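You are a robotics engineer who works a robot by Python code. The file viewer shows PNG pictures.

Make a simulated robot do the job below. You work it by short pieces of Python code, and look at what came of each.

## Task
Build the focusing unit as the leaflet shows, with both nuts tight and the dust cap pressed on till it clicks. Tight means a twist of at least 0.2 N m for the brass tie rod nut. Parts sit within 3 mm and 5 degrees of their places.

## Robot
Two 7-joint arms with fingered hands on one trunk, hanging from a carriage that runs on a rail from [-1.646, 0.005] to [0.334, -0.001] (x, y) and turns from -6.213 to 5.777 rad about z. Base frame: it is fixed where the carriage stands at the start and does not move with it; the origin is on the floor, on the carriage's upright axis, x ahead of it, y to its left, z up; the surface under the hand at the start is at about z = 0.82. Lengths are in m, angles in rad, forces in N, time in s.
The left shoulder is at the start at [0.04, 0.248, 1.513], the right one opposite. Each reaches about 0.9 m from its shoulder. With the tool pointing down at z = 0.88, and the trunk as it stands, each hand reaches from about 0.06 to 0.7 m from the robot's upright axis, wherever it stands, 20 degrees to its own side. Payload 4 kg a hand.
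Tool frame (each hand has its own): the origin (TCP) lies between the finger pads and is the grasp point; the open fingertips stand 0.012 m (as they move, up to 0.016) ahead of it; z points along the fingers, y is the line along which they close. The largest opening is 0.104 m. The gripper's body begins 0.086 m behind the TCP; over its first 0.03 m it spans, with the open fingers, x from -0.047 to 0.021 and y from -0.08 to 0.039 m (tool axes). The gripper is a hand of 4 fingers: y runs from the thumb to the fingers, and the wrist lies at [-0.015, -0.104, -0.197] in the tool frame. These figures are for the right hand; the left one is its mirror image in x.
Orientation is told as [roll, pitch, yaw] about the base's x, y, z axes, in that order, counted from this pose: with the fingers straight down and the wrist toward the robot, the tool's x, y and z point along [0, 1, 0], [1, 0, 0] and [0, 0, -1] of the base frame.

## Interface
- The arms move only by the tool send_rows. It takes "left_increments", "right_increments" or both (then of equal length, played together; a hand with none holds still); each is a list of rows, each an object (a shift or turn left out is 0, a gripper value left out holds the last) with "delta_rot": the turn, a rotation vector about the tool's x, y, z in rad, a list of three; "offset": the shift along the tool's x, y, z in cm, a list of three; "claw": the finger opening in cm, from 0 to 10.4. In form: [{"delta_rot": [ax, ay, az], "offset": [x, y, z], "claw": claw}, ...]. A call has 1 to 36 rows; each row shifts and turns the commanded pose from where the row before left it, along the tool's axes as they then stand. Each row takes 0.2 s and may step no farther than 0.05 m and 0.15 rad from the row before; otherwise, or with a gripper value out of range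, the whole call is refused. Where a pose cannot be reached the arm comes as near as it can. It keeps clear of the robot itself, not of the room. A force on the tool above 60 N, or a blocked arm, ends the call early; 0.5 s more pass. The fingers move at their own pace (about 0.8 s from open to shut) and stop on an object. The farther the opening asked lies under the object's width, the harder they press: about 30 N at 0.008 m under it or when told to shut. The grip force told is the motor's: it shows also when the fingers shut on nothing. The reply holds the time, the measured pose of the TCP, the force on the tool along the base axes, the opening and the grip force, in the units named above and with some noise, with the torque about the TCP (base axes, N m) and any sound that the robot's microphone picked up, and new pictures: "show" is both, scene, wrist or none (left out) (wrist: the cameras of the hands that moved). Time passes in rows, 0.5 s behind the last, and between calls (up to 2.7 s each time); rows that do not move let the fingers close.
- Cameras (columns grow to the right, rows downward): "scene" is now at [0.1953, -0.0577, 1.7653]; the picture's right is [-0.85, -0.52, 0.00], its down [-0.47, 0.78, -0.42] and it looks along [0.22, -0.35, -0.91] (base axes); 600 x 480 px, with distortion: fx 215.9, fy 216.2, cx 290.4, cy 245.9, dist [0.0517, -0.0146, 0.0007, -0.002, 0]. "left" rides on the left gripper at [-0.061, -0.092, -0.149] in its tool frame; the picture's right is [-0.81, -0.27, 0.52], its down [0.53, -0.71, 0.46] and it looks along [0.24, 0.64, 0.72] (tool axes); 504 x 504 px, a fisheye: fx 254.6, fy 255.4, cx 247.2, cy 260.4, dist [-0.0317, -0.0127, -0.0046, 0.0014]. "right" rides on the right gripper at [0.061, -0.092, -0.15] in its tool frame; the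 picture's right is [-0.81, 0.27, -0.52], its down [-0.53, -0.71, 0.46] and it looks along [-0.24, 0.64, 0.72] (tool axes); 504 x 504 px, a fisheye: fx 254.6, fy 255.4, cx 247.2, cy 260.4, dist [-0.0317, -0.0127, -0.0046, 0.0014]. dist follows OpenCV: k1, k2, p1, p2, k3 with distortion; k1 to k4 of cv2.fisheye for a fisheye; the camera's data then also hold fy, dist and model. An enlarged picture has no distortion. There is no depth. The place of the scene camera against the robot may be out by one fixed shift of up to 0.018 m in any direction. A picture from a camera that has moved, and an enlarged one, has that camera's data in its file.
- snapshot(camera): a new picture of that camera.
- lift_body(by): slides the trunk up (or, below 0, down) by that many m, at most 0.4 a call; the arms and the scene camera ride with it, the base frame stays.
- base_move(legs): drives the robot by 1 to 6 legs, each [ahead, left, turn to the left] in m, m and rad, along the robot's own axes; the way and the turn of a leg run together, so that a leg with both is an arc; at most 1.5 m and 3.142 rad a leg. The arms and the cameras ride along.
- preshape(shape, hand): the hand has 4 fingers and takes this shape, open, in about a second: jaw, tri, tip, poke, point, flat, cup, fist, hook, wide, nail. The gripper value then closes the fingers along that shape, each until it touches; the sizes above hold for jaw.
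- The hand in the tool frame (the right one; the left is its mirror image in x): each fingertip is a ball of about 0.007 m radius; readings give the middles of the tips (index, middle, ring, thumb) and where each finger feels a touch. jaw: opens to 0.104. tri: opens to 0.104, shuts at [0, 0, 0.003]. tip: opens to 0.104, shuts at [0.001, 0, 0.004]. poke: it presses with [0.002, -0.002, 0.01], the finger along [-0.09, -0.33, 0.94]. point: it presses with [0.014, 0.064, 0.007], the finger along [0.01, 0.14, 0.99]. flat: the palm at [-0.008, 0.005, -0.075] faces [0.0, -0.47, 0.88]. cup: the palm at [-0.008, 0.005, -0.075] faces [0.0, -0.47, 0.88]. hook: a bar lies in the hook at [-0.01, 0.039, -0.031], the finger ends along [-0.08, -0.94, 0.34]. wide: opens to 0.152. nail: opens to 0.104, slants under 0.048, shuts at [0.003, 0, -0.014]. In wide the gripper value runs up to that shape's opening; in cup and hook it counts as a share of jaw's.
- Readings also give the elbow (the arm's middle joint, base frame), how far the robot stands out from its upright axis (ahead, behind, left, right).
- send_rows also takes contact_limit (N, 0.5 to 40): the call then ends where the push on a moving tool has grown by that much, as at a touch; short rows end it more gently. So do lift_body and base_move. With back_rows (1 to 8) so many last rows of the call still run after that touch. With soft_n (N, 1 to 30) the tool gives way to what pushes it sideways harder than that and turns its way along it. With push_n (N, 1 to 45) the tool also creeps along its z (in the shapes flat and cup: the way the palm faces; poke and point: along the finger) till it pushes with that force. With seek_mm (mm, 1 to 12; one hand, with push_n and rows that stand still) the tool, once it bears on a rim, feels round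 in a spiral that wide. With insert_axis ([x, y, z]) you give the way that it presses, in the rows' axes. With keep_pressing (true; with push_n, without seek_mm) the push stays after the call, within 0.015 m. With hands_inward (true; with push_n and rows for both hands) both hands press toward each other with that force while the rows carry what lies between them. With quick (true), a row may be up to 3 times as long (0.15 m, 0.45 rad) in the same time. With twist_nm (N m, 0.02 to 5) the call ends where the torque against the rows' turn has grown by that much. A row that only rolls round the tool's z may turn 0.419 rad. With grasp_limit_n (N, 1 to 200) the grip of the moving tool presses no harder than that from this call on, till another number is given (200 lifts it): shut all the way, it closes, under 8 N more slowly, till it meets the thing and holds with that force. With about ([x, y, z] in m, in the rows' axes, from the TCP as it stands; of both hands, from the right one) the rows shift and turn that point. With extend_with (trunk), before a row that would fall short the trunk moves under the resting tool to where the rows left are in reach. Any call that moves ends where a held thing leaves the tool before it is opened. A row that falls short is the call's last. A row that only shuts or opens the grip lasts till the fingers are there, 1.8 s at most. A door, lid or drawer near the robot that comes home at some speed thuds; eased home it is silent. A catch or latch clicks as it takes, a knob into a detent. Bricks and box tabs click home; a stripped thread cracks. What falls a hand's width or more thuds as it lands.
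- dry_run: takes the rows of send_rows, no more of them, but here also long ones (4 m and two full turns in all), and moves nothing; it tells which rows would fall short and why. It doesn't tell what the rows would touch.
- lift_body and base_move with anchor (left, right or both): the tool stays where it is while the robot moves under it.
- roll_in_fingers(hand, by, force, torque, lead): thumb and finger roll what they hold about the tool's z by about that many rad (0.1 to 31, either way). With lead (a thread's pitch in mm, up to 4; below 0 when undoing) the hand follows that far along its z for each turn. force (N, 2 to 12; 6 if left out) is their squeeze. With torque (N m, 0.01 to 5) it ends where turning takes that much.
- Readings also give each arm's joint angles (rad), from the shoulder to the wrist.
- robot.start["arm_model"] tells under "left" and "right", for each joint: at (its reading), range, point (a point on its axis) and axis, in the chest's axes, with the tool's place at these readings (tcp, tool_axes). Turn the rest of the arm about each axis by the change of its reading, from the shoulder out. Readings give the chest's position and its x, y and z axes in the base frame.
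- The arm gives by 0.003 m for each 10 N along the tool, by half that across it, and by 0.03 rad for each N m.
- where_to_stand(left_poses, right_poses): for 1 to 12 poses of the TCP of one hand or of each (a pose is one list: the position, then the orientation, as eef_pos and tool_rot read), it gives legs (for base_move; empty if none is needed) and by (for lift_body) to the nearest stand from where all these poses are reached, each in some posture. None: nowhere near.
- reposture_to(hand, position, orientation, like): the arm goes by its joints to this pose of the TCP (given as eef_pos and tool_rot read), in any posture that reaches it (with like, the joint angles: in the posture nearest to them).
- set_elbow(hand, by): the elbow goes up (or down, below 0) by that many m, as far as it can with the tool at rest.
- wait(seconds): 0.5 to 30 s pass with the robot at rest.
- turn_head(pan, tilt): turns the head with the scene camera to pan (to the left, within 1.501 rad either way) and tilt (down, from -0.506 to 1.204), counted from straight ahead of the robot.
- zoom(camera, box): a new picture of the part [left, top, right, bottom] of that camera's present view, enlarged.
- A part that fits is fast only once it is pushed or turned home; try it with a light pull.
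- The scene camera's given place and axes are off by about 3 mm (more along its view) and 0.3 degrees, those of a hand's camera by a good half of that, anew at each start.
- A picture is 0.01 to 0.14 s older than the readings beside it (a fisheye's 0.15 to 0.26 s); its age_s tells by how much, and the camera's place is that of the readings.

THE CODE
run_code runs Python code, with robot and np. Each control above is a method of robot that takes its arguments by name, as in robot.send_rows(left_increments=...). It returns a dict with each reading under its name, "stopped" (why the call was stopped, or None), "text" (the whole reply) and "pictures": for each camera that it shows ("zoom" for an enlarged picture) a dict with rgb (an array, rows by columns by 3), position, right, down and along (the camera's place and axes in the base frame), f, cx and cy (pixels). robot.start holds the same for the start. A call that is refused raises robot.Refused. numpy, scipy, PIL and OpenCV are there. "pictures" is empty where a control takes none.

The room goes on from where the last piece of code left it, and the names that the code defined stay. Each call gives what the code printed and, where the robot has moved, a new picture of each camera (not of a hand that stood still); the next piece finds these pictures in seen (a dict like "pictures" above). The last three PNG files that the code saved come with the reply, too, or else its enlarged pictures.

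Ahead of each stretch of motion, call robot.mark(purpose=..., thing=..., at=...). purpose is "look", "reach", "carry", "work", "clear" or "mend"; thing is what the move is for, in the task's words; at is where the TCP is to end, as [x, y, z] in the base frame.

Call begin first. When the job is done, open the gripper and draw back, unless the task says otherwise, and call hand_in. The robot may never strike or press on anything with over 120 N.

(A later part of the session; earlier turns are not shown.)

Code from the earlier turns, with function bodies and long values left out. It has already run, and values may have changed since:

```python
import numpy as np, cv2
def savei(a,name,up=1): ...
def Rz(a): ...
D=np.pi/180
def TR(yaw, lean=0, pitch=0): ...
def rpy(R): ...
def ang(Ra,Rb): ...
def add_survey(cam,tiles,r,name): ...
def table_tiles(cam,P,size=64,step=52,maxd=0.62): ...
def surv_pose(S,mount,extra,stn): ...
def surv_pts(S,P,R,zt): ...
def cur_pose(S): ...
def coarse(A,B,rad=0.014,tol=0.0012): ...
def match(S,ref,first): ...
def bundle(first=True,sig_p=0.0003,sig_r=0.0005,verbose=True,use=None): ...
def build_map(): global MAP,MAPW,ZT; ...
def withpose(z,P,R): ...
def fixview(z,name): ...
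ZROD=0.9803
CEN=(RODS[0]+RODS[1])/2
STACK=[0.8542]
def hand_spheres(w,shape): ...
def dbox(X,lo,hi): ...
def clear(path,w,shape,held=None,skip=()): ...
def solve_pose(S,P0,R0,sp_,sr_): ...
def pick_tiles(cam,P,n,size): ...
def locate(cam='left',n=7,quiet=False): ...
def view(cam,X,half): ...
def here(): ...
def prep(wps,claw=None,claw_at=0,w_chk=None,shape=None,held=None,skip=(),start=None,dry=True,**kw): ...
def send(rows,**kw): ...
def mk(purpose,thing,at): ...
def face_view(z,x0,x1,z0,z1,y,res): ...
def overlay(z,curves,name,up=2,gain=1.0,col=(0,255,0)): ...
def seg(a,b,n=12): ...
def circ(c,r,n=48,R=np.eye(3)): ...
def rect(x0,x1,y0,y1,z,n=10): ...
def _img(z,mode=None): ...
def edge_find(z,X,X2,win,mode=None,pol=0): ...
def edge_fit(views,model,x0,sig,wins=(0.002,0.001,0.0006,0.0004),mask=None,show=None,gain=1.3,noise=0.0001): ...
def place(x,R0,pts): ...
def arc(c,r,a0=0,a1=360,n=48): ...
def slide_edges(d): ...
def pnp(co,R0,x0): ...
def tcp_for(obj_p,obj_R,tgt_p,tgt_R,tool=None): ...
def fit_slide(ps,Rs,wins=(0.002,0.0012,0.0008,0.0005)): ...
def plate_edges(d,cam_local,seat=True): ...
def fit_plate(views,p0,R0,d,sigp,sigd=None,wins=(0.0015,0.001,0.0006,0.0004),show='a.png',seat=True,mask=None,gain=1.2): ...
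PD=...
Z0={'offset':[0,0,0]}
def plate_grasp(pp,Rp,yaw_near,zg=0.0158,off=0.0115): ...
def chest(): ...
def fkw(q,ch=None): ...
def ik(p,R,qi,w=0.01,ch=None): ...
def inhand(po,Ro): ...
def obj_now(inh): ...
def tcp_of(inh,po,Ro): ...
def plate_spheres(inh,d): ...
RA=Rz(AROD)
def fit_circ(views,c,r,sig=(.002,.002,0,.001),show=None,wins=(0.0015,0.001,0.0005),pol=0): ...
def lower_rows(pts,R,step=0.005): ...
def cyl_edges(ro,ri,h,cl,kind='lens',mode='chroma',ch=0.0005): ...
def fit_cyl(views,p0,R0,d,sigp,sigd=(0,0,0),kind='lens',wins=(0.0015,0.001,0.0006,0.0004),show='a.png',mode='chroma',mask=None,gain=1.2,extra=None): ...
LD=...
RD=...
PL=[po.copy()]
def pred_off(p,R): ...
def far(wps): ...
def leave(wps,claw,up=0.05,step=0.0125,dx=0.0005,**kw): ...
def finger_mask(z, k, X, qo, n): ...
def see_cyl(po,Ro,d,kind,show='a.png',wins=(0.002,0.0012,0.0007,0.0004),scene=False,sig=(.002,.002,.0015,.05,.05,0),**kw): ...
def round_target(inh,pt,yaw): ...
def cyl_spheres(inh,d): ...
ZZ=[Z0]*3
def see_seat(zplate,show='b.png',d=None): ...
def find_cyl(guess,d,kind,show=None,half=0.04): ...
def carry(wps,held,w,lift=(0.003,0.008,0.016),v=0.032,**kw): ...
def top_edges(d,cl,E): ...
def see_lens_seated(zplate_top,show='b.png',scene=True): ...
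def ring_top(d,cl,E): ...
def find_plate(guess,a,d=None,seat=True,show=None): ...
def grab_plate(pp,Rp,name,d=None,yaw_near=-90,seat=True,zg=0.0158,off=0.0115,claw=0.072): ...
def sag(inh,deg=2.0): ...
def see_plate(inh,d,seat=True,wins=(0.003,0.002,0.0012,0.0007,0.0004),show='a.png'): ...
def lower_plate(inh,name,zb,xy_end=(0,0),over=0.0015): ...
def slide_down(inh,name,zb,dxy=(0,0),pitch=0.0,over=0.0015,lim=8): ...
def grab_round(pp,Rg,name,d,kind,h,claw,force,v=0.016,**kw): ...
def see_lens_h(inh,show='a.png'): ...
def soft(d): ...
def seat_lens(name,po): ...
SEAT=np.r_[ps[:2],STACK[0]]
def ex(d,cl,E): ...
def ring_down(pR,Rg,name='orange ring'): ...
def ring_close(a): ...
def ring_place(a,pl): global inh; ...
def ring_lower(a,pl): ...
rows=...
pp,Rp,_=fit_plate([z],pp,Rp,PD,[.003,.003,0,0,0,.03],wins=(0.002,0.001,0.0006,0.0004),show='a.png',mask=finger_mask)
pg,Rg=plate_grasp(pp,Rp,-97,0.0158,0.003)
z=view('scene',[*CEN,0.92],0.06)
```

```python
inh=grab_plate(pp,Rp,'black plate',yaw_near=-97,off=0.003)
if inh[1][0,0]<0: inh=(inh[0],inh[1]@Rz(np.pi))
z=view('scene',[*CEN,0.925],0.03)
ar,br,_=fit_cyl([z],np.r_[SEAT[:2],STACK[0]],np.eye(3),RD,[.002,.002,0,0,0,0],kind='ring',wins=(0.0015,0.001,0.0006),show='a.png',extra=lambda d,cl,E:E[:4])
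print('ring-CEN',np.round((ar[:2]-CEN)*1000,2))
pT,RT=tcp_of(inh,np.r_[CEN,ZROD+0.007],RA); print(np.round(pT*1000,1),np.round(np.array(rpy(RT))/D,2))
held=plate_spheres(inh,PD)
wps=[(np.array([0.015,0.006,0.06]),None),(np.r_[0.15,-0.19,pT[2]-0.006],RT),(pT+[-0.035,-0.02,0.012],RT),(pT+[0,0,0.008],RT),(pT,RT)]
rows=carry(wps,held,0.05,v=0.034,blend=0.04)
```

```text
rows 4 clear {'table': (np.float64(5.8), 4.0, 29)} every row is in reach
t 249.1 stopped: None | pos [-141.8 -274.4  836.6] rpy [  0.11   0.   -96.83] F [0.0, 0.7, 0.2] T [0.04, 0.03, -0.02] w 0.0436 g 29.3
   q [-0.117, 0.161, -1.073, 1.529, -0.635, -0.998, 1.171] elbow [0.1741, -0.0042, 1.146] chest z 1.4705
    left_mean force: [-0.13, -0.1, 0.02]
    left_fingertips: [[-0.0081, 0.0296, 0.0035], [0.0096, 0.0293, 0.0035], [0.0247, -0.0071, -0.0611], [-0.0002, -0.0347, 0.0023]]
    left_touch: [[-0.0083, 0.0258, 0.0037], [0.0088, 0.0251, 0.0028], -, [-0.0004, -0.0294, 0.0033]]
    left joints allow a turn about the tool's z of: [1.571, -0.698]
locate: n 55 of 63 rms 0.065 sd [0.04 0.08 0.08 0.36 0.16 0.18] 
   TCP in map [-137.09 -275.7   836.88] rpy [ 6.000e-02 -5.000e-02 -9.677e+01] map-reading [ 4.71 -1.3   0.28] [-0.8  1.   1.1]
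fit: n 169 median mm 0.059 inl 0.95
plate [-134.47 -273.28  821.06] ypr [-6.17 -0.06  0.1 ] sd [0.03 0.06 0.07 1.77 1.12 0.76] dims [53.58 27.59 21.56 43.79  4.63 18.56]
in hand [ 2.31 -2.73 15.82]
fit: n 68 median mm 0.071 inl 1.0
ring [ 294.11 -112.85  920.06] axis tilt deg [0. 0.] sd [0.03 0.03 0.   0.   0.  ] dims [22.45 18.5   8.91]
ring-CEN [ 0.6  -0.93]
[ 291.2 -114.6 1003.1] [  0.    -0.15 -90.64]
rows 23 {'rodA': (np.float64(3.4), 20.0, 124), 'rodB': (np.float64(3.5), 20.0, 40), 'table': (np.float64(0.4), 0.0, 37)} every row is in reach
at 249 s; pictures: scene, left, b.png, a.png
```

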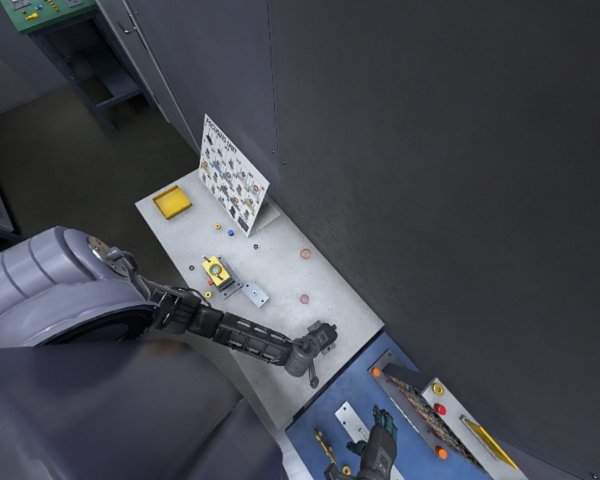

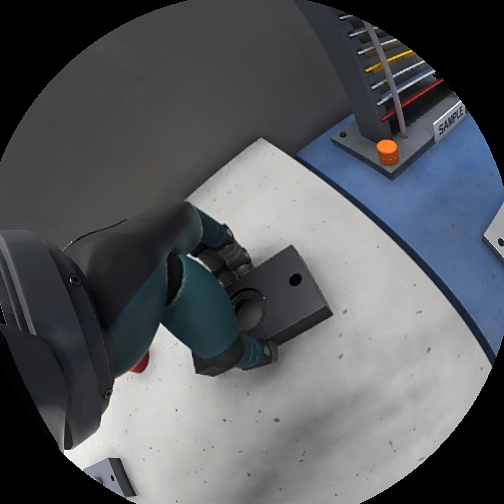

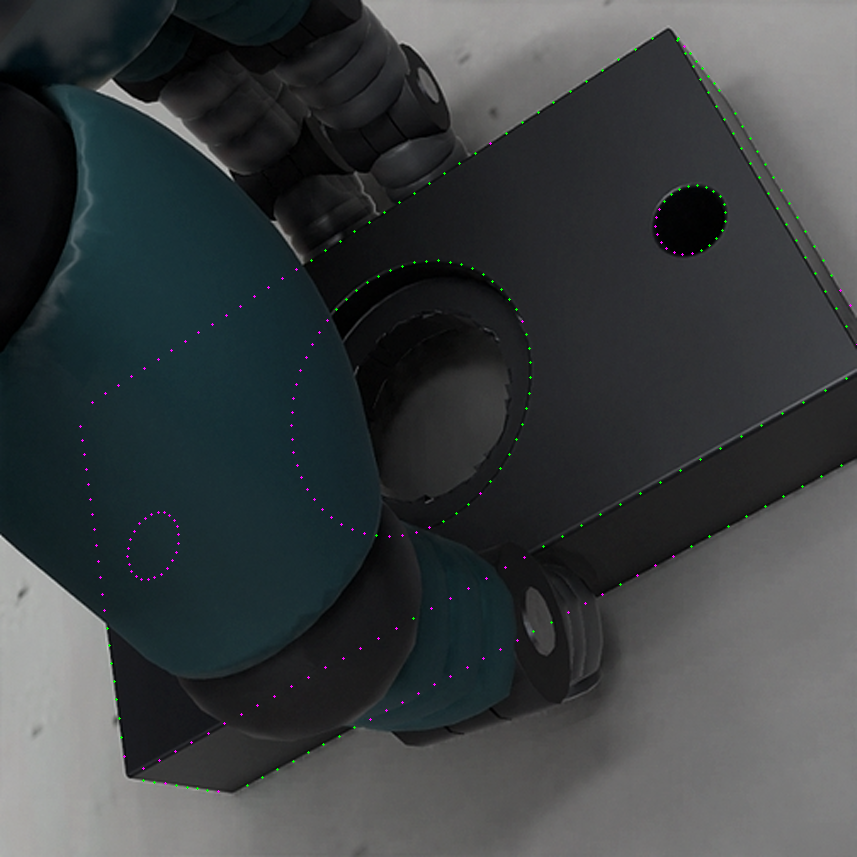

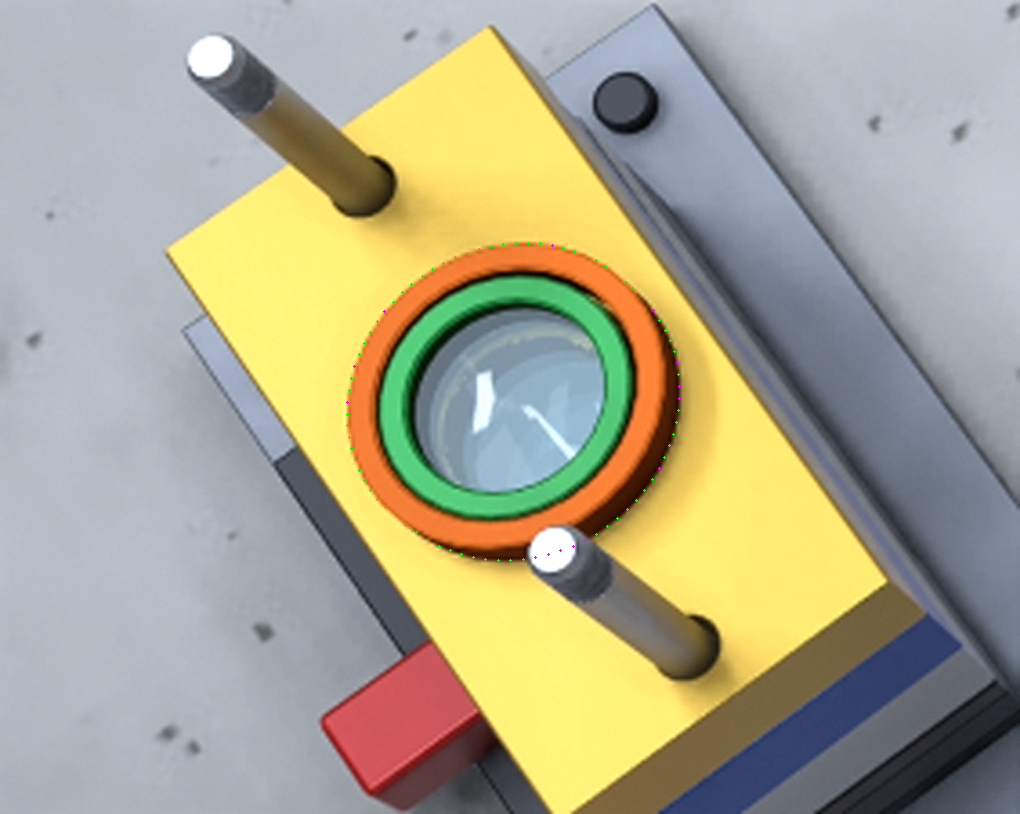

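```python
mk('carry','black plate',pT); r=send(rows); locate()
po,Ro=see_plate(inh,PD); inh=inhand(po,Ro); print('in hand',np.round(inh[0]*1000,2))
```

```text
t 253.9 stopped: None | pos [ 290.5 -115.5 1002.3] rpy [ -0.23  -0.23 -90.58] F [0.5, 0.2, -2.6] T [-0.01, 0.02, 0.01] w 0.042 g 29.7
   q [-0.808, 1.861, -0.89, 2.367, -1.0, -0.998, 2.447] elbow [0.472, -0.0789, 1.5027] chest z 1.4703
    left_mean force: [0.24, 0.06, -2.96]
    left_fingertips: [[-0.0078, 0.0283, 0.0046], [0.0086, 0.0297, 0.0038], [0.0249, -0.0052, -0.0648], [0.0018, -0.036, 0.0032]]
    left_touch: [[-0.0083, 0.0244, 0.004], [0.0093, 0.0258, 0.0039], -, [0.0005, -0.031, 0.0029]]
    left joints allow a turn about the tool's z of: [2.269, -2.443]
locate: n 208 of 279 rms 0.082 sd [0.04 0.04 0.03 0.1  0.07 0.05] 
   TCP in map [ 291.49 -114.89 1002.01] rpy [-2.300e-01 -8.000e-02 -9.059e+01] map-reading [ 0.99  0.61 -0.29] [ 2.5 -0.  -0.1]
fit: n 172 median mm 0.046 inl 0.98
plate [ 294.26 -112.3   985.24] ypr [-1.46  2.79 -0.14] sd [0.03 0.05 0.07 2.32 1.09 0.62] dims [53.58 27.59 21.56 43.79  4.63 18.56]
  holes - rods mm [array([ 0.58, -1.46]), array([0.91, 0.7 ])] over tips 4.94 shift from expected [ 0.5  -0.1  -0.93]
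in hand [ 2.81 -2.64 16.75]
at 254 s; pictures: scene, left, a.png
```

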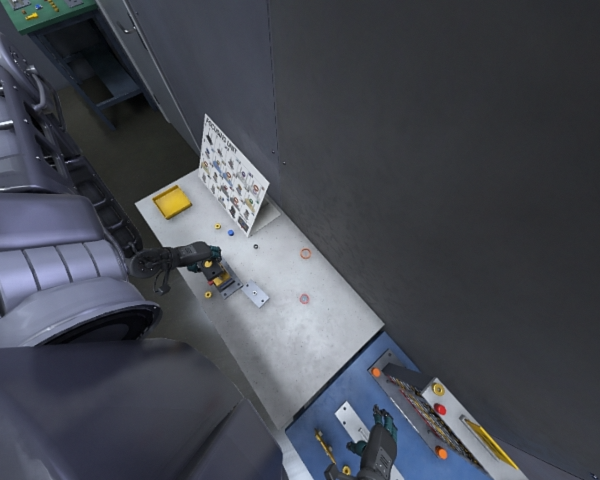

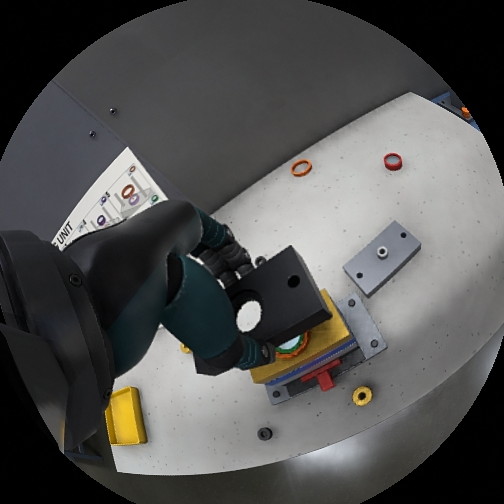

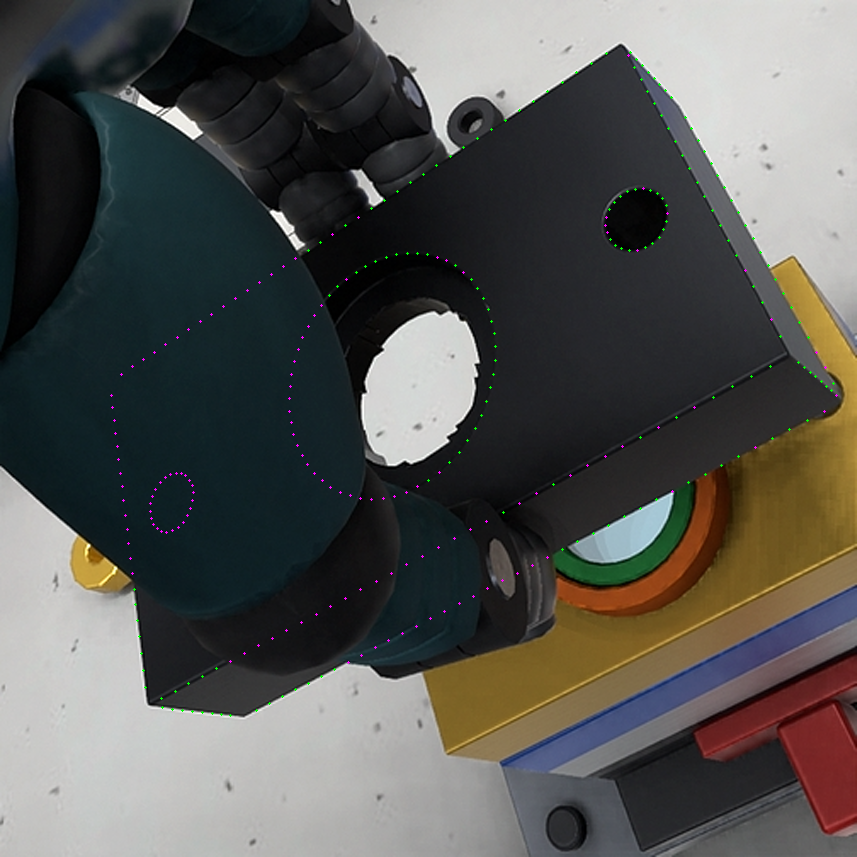

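```python
pT,RT=tcp_of(inh,np.r_[CEN,ZROD+0.001],RA); pE=pT+[0,0,STACK[0]-0.0015-(ZROD+0.001)]
print(clear([(pT,RT),(pE,RT)],0.05,'tri'))
r=lower_plate(inh,'black plate',STACK[0],xy_end=(0.0002,-0.0004))
po,Ro=see_plate(inh,PD); print('over its place mm',round((po[2]-STACK[0])*1000,2))
```

```text
{'rodA': (np.float64(6.9), 1.0, 36), 'rodB': (np.float64(25.9), 1.0, 23), 'stack': (np.float64(6.2), 1.0, 25)}
22
t 259.1 stopped: None | pos [ 288.9 -115.8  936.2] rpy [  2.46  -0.23 -89.61] F [-0.4, 0.0, 3.2] T [-0.09, 0.01, -0.08] w 0.0367 g 30.3
   q [-0.787, 1.562, -0.815, 2.185, -0.944, -0.894, 2.227] elbow [0.4747, -0.0098, 1.4362] chest z 1.4704
    left_mean force: [-0.37, 0.44, 2.72]
    left_fingertips: [[-0.0082, 0.0252, 0.0038], [0.0097, 0.0258, 0.0039], [0.0249, -0.0052, -0.0648], [0.0004, -0.033, 0.003]]
    left_touch: [[-0.0088, 0.024, 0.0044], [0.011, 0.0234, 0.0073], -, [0.0007, -0.0317, 0.0026]]
    left joints allow a turn about the tool's z of: [1.396, -2.618]
locate: n 182 of 244 rms 0.084 sd [0.04 0.03 0.03 0.09 0.07 0.06] 
   TCP in map [ 290.39 -115.77  936.8 ] rpy [  2.5   -0.19 -89.53] map-reading [1.49 0.03 0.6 ] [ 0.7 -0.5  1.4]
fit: n 169 median mm 0.066 inl 0.88
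plate [ 293.65 -111.8   920.68] ypr [-0.17  0.08 -0.06] sd [0.04 0.05 0.08 2.89 1.32 0.65] dims [53.58 27.59 21.56 43.79  4.63 18.56]
  holes - rods mm [array([0.03, 0.01]), array([0.23, 0.22])] over tips -59.62 shift from expected [-0.25  1.36  0.5 ]
over its place mm 0.61
at 259 s; pictures: scene, left, a.png
```

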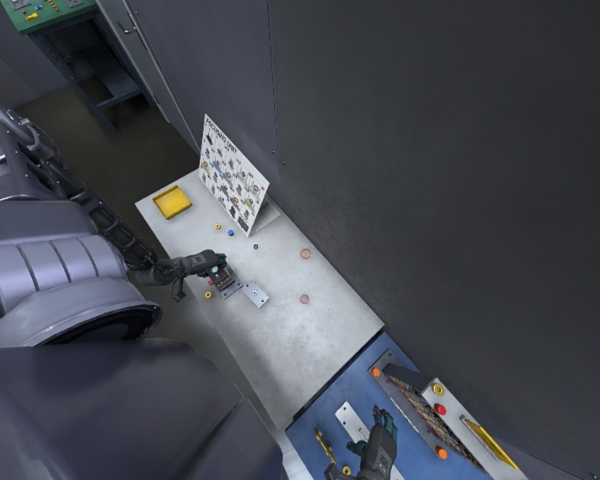

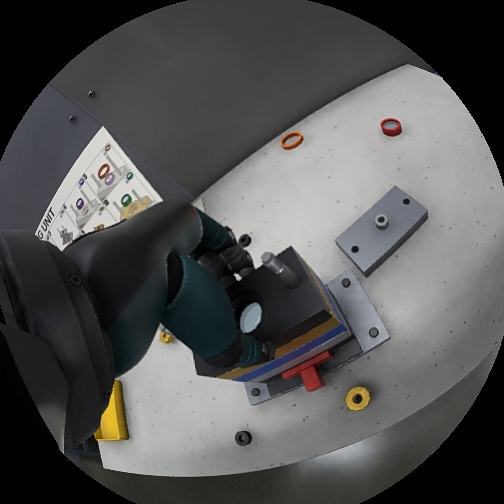

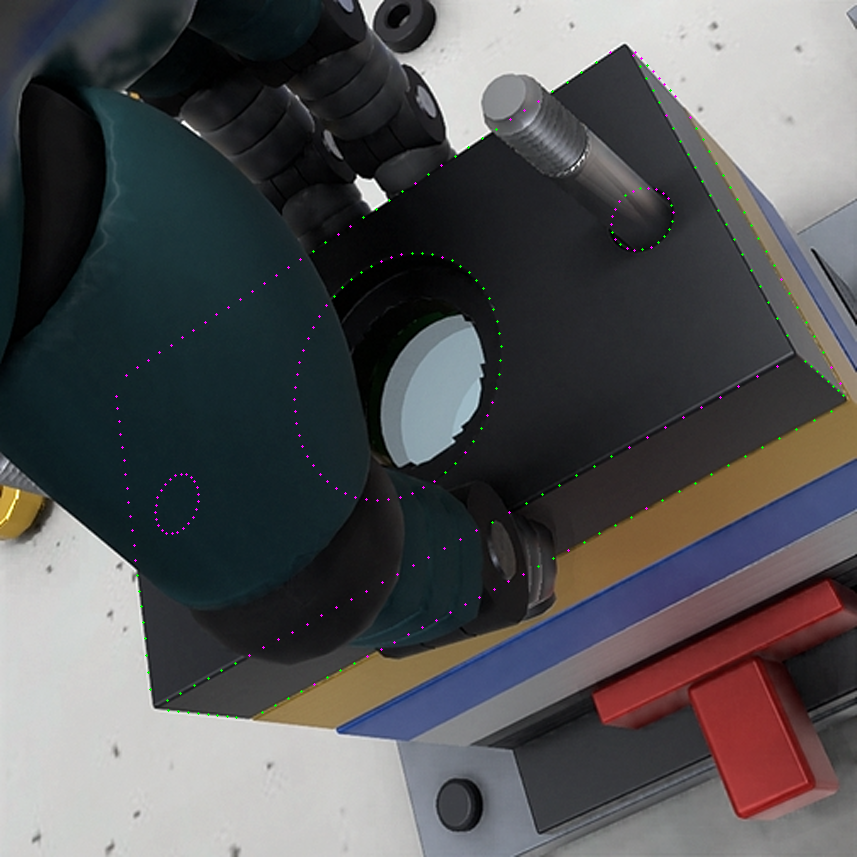

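```python
zblack=0.9204; STACK[0]=zblack+PD[2]
pL=find_cyl((0.011,-0.315),LD,'lens')
Rg=TR(-116); pg=np.r_[pL[:2],ZT+0.0156]
rows=leave([(np.array([-0.008,-0.003,0.07]),None),(np.r_[0.2,-0.18,1.004],TR(-100)),(pg+[0.02,0.02,0.07],Rg),(pg+[0,0,0.024],Rg)],0.072,up=0.04,dx=-0.0005,blend=0.03)
rows[9]['claw']=5.2
mk('clear','black plate',[0.283,-0.118,1.007]); r=send(rows[:7])
mk('reach','red lens',pg); r=send(rows[7:]+[Z0,Z0]); locate()
a,b=see_cyl(pL,np.eye(3),LD,'lens',sig=(.002,.002,0,0,0,0)); pL=a; print(np.round((here()[0]-np.r_[pL[:2],pg[2]])*1000,1))
z=view('scene',[*CEN,0.93],0.07); savei(np.clip(np.asarray(z['rgb'])*1.3,0,255),'b.png',1.3)
```

```text
fit: n 89 median mm 0.029 inl 0.98
lens [  10.91 -314.94  820.56] axis tilt deg [0. 0.] sd [0.02 0.02 0.   0.   0.  ] dims [17.93 13.88 13.67]
rows 19 {'rodA': (np.float64(6.5), 0.0, 36), 'rodB': (np.float64(13.6), 7.5, 25), 'stack': (np.float64(4.5), 0.0, 25), 'table': (np.float64(29.5), 17.0, 29)} every row is in reach
t 262.4 stopped: None | pos [ 282.7 -116.6  992.4] rpy [  2.81   0.23 -89.04] F [0.6, -0.5, 1.7] T [-0.03, -0.03, -0.04] w 0.0719 g 0.2
   q [-0.789, 1.772, -0.871, 2.374, -0.899, -1.021, 2.29] elbow [0.4743, -0.0571, 1.4839] chest z 1.4703
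    left_fingertips: [[-0.01, 0.0429, 0.0023], [0.0093, 0.0438, 0.0042], [0.0252, -0.0077, -0.0549], [-0.0001, -0.0439, 0.0031]]
    left joints allow a turn about the tool's z of: [2.094, -2.269]
t 265.5 stopped: None | pos [  11.  -312.2  859.1] rpy [   0.23    0.4  -115.97] F [-0.4, -0.5, -0.4] T [0.0, -0.01, -0.06] w 0.051 g 0.0
   q [-0.059, 0.63, -0.962, 1.813, -0.119, -0.721, 0.714] elbow [0.3207, -0.0202, 1.1938] chest z 1.4703
    left_mean force: [0.22, -0.3, -0.21]
    left_fingertips: [[-0.0075, 0.033, 0.004], [0.0084, 0.033, 0.0044], [0.0252, -0.0077, -0.0549], [0.0, -0.0342, 0.0031]]
    left joints allow a turn about the tool's z of: [0.873, -1.745]
locate: n 65 of 89 rms 0.092 sd [0.05 0.08 0.08 0.43 0.13 0.15] 
   TCP in map [  13.27 -312.94  859.43] rpy [   0.22    0.44 -115.36] map-reading [ 2.27 -0.74  0.33] [ 0.6 -0.2 10.5]
fit: n 99 median mm 0.022 inl 1.0
lens [  10.92 -314.86  820.56] axis tilt deg [0. 0.] sd [0.02 0.02 0.   0.   0.  ] dims [17.93 13.88 13.67]
[ 2.4  1.9 23.3]
at 266 s; pictures: scene, left, a.png, b.png
```

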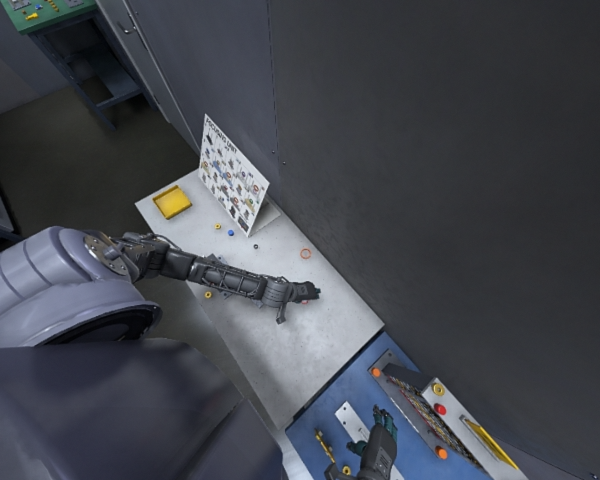

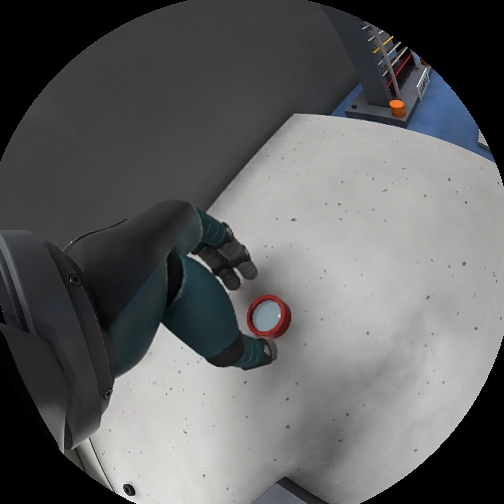

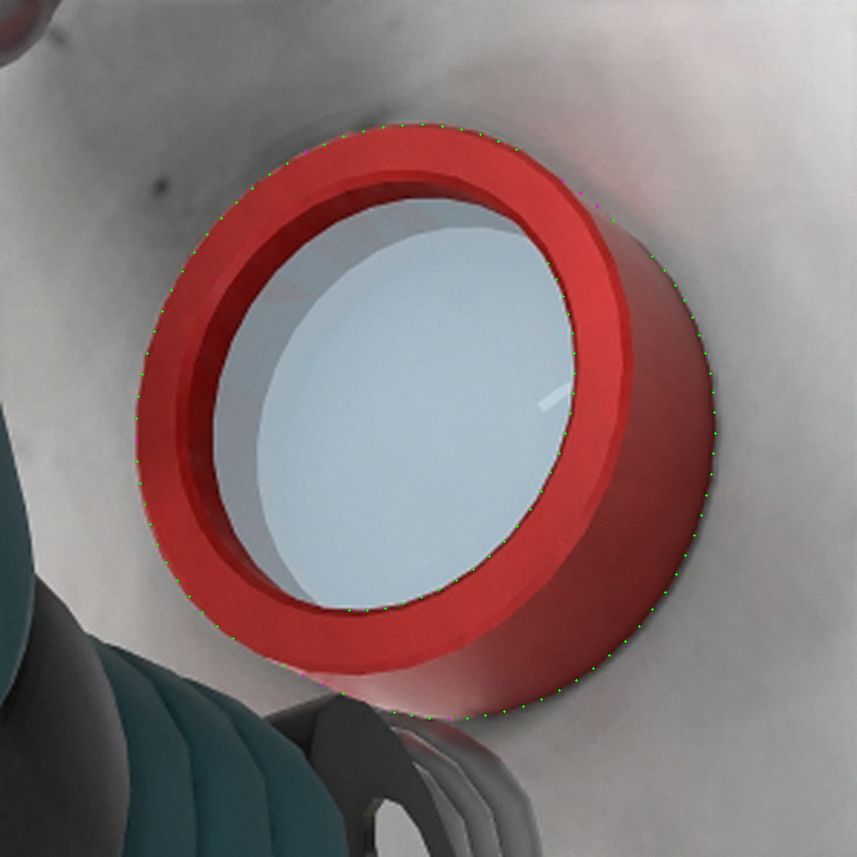

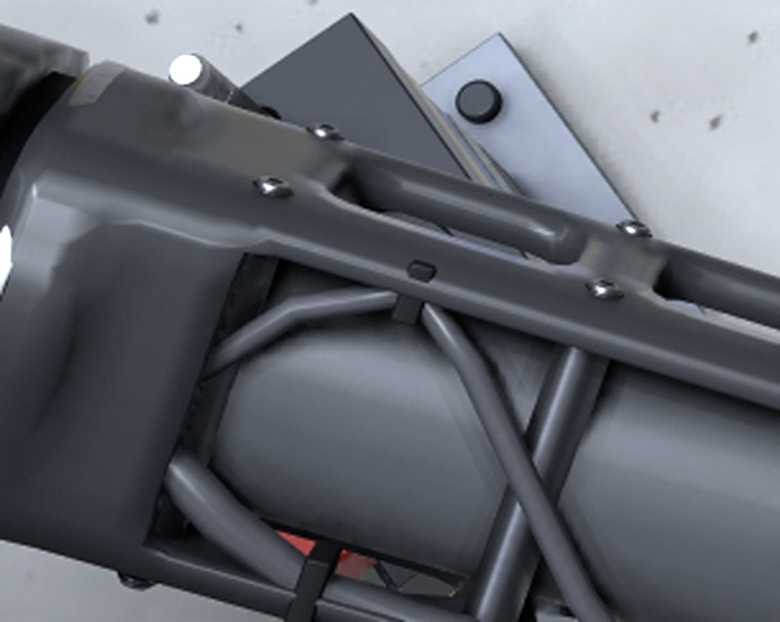

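```python
def grab_round2(pp,Rg,name,d,kind,h,force,**kw):
    pg=np.r_[pp[:2],ZT+h]-(Rg@[0,0.0004,0])*[1,1,0]; p,R=here(); pm=np.r_[p[:2]+soft(pg-p)[:2],pg[2]]
    rows=lower_rows([(pm+[0,0,0.009],0.007),(pm+[0,0,0.001],0.004)],Rg)
    mk('reach',name,pg); r=send(rows+[Z0,Z0]); locate(); p,R=here(); e=pg-p; print('left to go',np.round(e*1000,2))
    e[:2]*=0.7; e[2]=np.clip(e[2],-0.004,0.001)
    r=send([{'offset':list(R.T@e*100)},{'claw':0.0},Z0,Z0],grasp_limit_n=force); locate()
    a,b=see_cyl(pp,np.eye(3),d,kind,wins=(0.003,0.002,0.0012,0.0007,0.0004),sig=(.002,.002,.0002,.02,.02,0),**kw); inh=inhand(np.r_[a[:2],ZT],np.eye(3)); print('in hand',np.round(inh[0]*1000,2)); return inh
inh=grab_round2(pL,Rg,'red lens',LD,'lens',0.0156,12)
pT,RT=round_target(inh,np.r_[CEN,STACK[0]+0.0065],-112)
held=cyl_spheres(inh,LD)
wps=[(np.array([0.012,0.01,0.06]),None),(np.r_[0.24,-0.2,pT[2]+0.02],RT),(np.r_[pT[0]-0.002,-0.15,pT[2]+0.02],RT),(pT+[0,0,0.012],RT),(pT,RT)]
rows=carry(wps,held,0.034,v=0.032,blend=0.03)
print(clear([(pT,RT),(pT-[0,0,0.009],RT)],0.052,'tri'))
```

```text
t 267.2 stopped: None | pos [   8.9 -313.5  834.5] rpy [  -0.4     0.17 -116.43] F [-1.3, -0.4, 0.2] T [-0.01, 0.02, 0.01] w 0.051 g 0.1
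   q [-0.042, 0.6, -0.979, 1.716, -0.134, -0.644, 0.73] elbow [0.312, -0.0237, 1.1872] chest z 1.4707
    left_mean force: [-0.3, 0.08, -0.64]
    left_fingertips: [[-0.0075, 0.033, 0.004], [0.0084, 0.033, 0.0044], [0.0252, -0.0077, -0.0549], [0.0, -0.0342, 0.0031]]
    left joints allow a turn about the tool's z of: [0.873, -1.571]
locate: n 43 of 61 rms 0.076 sd [0.08 0.11 0.12 0.67 0.21 0.23] 
   TCP in map [  11.43 -314.29  834.89] rpy [-3.900e-01  1.100e-01 -1.164e+02] map-reading [ 2.53 -0.79  0.39] [-1.1  0.4  0.4]
left to go [-0.34 -0.2   1.27]
t 269.1 stopped: None | pos [   8.5 -313.   836.4] rpy [-3.4000e-01  1.1000e-01 -1.1631e+02] F [0.4, 0.9, 0.6] T [0.0, -0.01, 0.02] w 0.0294 g 9.0
   q [-0.042, 0.602, -0.979, 1.721, -0.133, -0.648, 0.73] elbow [0.3142, -0.0262, 1.1873] chest z 1.4707
    left_mean force: [-0.05, -0.07, 0.31]
    left_fingertips: [[-0.0083, 0.0205, 0.0041], [0.0095, 0.0215, 0.0031], [0.0252, -0.0072, -0.06], [0.0, -0.0231, 0.0028]]
    left_touch: [[-0.0074, 0.016, 0.0041], [0.0074, 0.0169, 0.0039], -, [0.0004, -0.0186, 0.0034]]
    left joints allow a turn about the tool's z of: [0.873, -1.571]
locate: n 55 of 79 rms 0.069 sd [0.07 0.07 0.08 0.39 0.18 0.19] 
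   TCP in map [  11.58 -314.46  836.08] rpy [-3.4000e-01  1.1000e-01 -1.1642e+02] map-reading [ 3.08 -1.46 -0.32] [-0.1 -0.  -1.8]
fit: n 58 median mm 0.027 inl 0.98
lens [  11.21 -314.5   820.74] axis tilt deg [ 0.16 -0.72] sd [0.06 0.22 0.3  3.44 4.9 ] dims [17.93 13.88 13.67]
in hand [-0.22  0.23 15.52]
rows 21 {'rodA': (np.float64(19.1), 18.0, 36), 'rodB': (np.float64(23.9), 18.0, 43), 'stack': (np.float64(6.0), 18.0, 41), 'table': (np.float64(0.0), 0.0, 37)} every row is in reach
{'rodA': (np.float64(12.5), 1.0, 36), 'rodB': (np.float64(26.7), 0.0, 29), 'stack': (np.float64(3.0), 1.0, 29)}
at 269 s; pictures: scene, left, a.png
```

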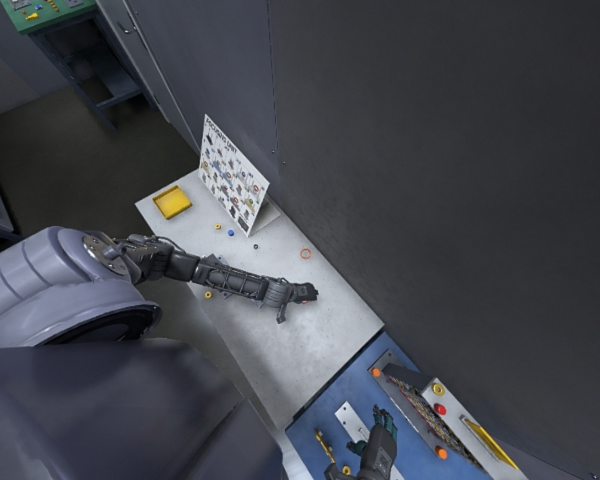

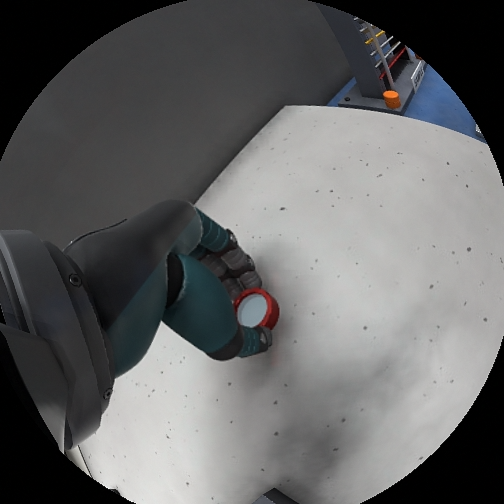

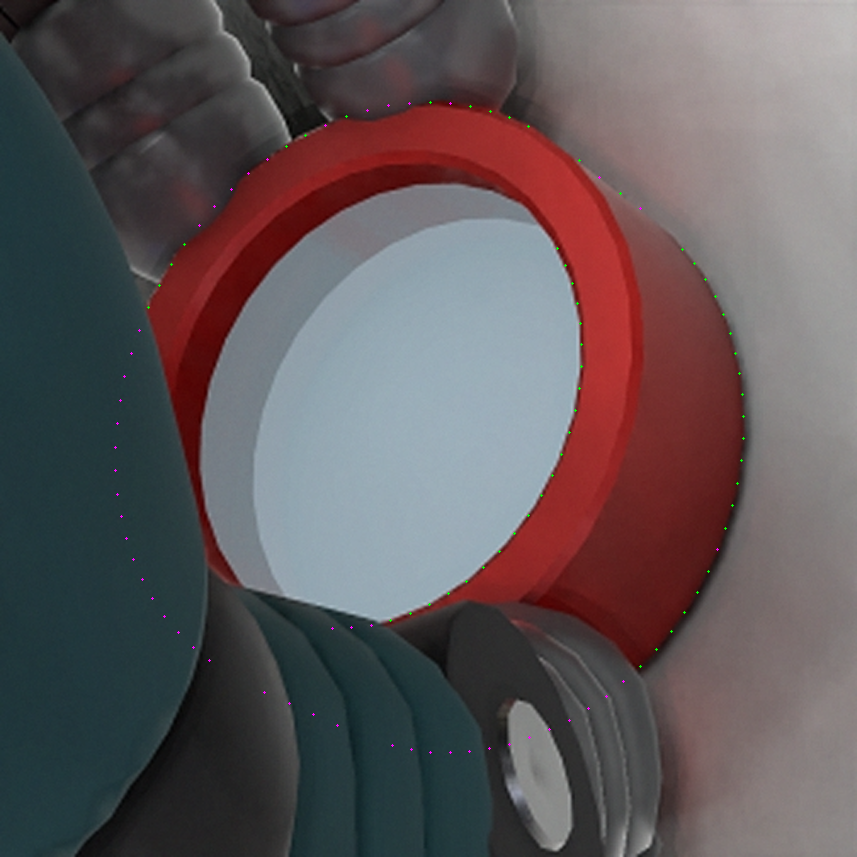

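```python
mk('carry','red lens',pT); r=send(rows); locate()
ps,Rs,_=see_seat(zblack); PL.append(ps); SEAT=np.r_[ps[:2],STACK[0]]
a,b=see_lens_h(inh); inh=inhand(a,b); print('in hand',np.round(inh[0]*1000,2),'lens-seat',np.round((a-SEAT)*1000,2))
```

```text
t 273.4 stopped: None | pos [ 293.6 -111.8  962.1] rpy [-2.9000e-01  6.0000e-02 -1.1207e+02] F [0.3, 0.4, -0.2] T [0.0, 0.0, -0.01] w 0.0283 g 12.1
   q [-0.75, 1.765, -0.883, 2.18, -1.3, -0.71, 2.388] elbow [0.4765, -0.0519, 1.4881] chest z 1.4705
    left_mean force: [-0.14, -0.14, -0.57]
    left_fingertips: [[-0.0081, 0.0198, 0.004], [0.0093, 0.0207, 0.0041], [0.0252, -0.0044, -0.0655], [0.0, -0.0231, 0.0028]]
    left_touch: [[-0.0061, 0.0157, 0.0047], [0.0076, 0.0171, 0.0038], -, [0.0006, -0.018, 0.0029]]
    left joints allow a turn about the tool's z of: [1.396, -2.967]
locate: n 223 of 295 rms 0.082 sd [0.03 0.03 0.02 0.08 0.05 0.04] 
   TCP in map [ 294.5  -112.28  961.63] rpy [-1.5000e-01  2.0000e-02 -1.1211e+02] map-reading [ 0.9  -0.48 -0.47] [-1.5 -2.  -0.6]
fit: n 118 median mm 0.043 inl 0.87
plate [ 293.63 -112.08  920.48] ypr [-0.03  0.    0.  ] sd [0.03 0.04 0.08 0.   0.   0.76] dims [53.58 27.59 21.56 43.79  4.63 18.56]
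fit: n 60 median mm 0.042 inl 0.95
lens [ 295.18 -112.39  946.11] axis tilt deg [ 0.11 -0.44] sd [0.05 0.05 0.   3.45 4.68] dims [17.93 13.88 13.67]
in hand [ 0.72 -0.16 15.52] lens-seat [ 1.55 -0.31  4.14]
at 273 s; pictures: scene, left, b.png, a.png
```

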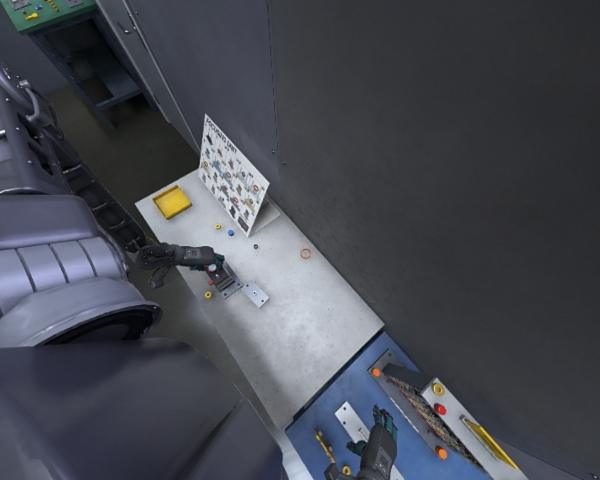

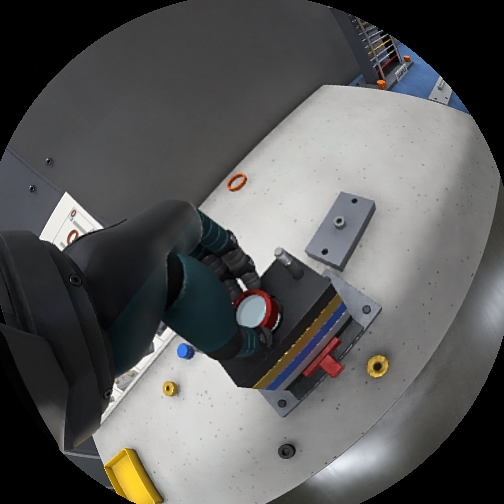

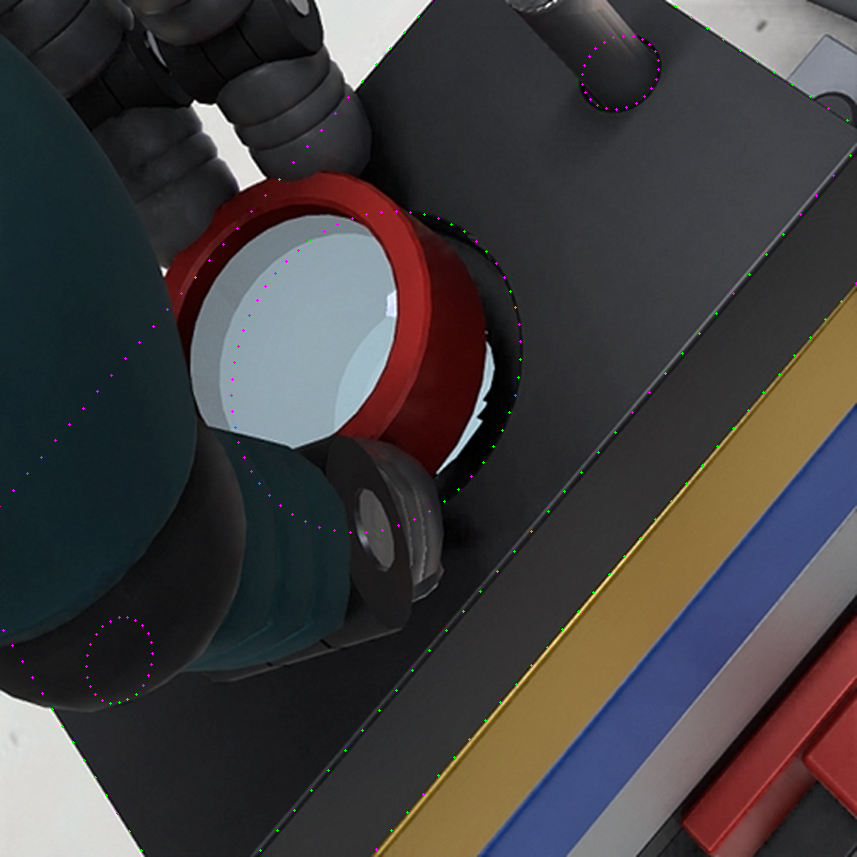

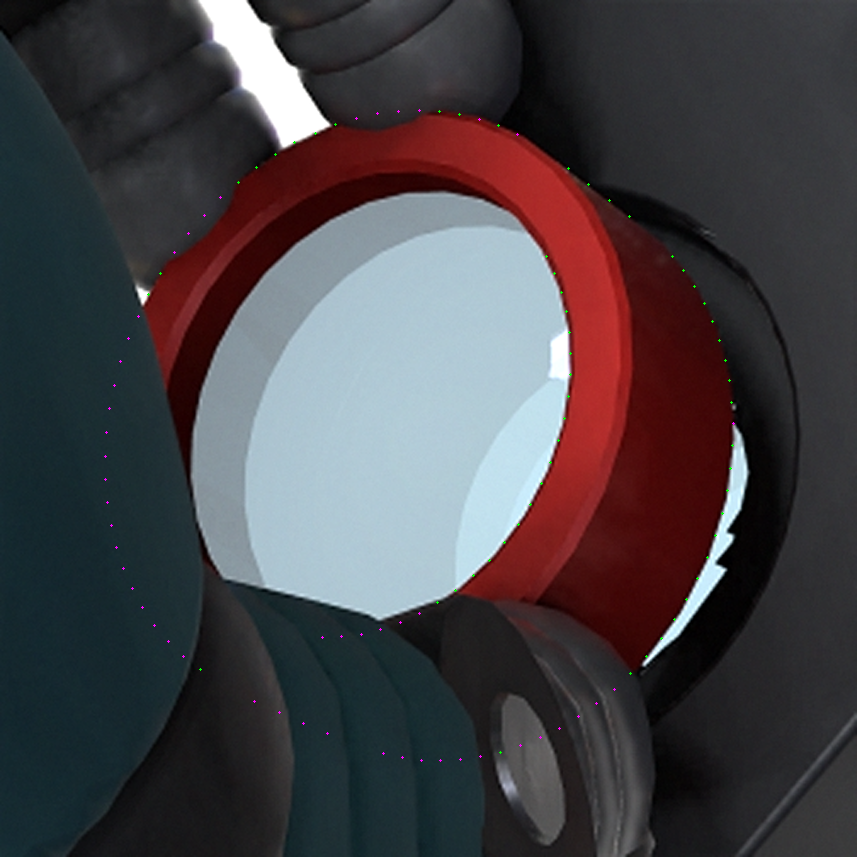

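```python
p,R=here(); d=np.r_[(SEAT-a)[:2]*0.8,-0.0015]
r=send(lower_rows([(p+d,0.0011)],R)+ZZ); locate()
a,b=see_lens_h(inh); inh=inhand(a,b); print('lens-seat',np.round((a-SEAT)*1000,2))
if np.linalg.norm((a-SEAT)[:2])<0.0008: seat_lens('red lens',a)
```

```text
t 274.5 stopped: None | pos [ 292.6 -110.9  959.7] rpy [-2.9000e-01  6.0000e-02 -1.1207e+02] F [0.1, -0.3, -0.7] T [0.03, 0.01, -0.02] w 0.0283 g 11.7
   q [-0.752, 1.754, -0.881, 2.175, -1.299, -0.707, 2.381] elbow [0.4753, -0.0517, 1.4838] chest z 1.4705
    left_mean force: [0.14, -0.37, -0.2]
    left_fingertips: [[-0.0081, 0.0198, 0.004], [0.0093, 0.0207, 0.0041], [0.0252, -0.0044, -0.0655], [0.0, -0.0231, 0.0028]]
    left_touch: [[-0.0061, 0.0159, 0.0035], [0.0075, 0.0171, 0.004], -, [0.0008, -0.0175, 0.0025]]
    left joints allow a turn about the tool's z of: [1.396, -2.967]
locate: n 215 of 296 rms 0.107 sd [0.04 0.03 0.03 0.09 0.05 0.05] 
   TCP in map [ 293.18 -111.61  959.37] rpy [-1.4000e-01 -1.0000e-02 -1.1208e+02] map-reading [ 0.58 -0.71 -0.33] [-2.  -1.9 -0.2]
fit: n 57 median mm 0.027 inl 0.96
lens [ 293.84 -111.59  943.85] axis tilt deg [ 0.26 -0.65] sd [0.05 0.05 0.   3.37 4.62] dims [17.93 13.88 13.67]
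lens-seat [0.21 0.49 1.89]
t 276.6 stopped: stopped in row 8 (left hand): the force on the tool changed by as much as was asked; the commanded pose now lies on the row's line, as far along as the tool got | pos [ 291.9 -111.5  954.8] rpy [-1.7000e-01  1.1000e-01 -1.1207e+02] F [-0.4, -0.1, 0.4] T [0.03, 0.0, 0.0] w 0.0274 g 12.0
   q [-0.75, 1.733, -0.876, 2.161, -1.299, -0.693, 2.372] elbow [0.4736, -0.0479, 1.4782] chest z 1.4705
    left_mean force: [-0.08, 0.13, 1.31]
    left_fingertips: [[-0.0081, 0.0198, 0.004], [0.0093, 0.0207, 0.0041], [0.0252, -0.0044, -0.0655], [0.0, -0.0231, 0.0028]]
    left_touch: [[-0.0066, 0.0162, 0.0028], [0.0084, 0.0172, 0.0041], -, [0.0001, -0.0188, 0.0043]]
    left joints allow a turn about the tool's z of: [1.222, -2.967]
    stopped in row 8 (left hand): the force on the tool changed by as much as was asked; the commanded pose now lies on the row's line, as far along as the tool got
locate: n 217 of 293 rms 0.105 sd [0.03 0.03 0.02 0.09 0.05 0.05] 
   TCP in map [ 293.3  -111.8   954.45] rpy [-1.400e-01  4.000e-02 -1.121e+02] map-reading [ 1.4  -0.3  -0.35] [-1.4 -0.1 -0.5]
by the hand: lens off (mm) [ 0.33  0.31 -3.03]
at 277 s; pictures: scene, left, a.png, b.png
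```

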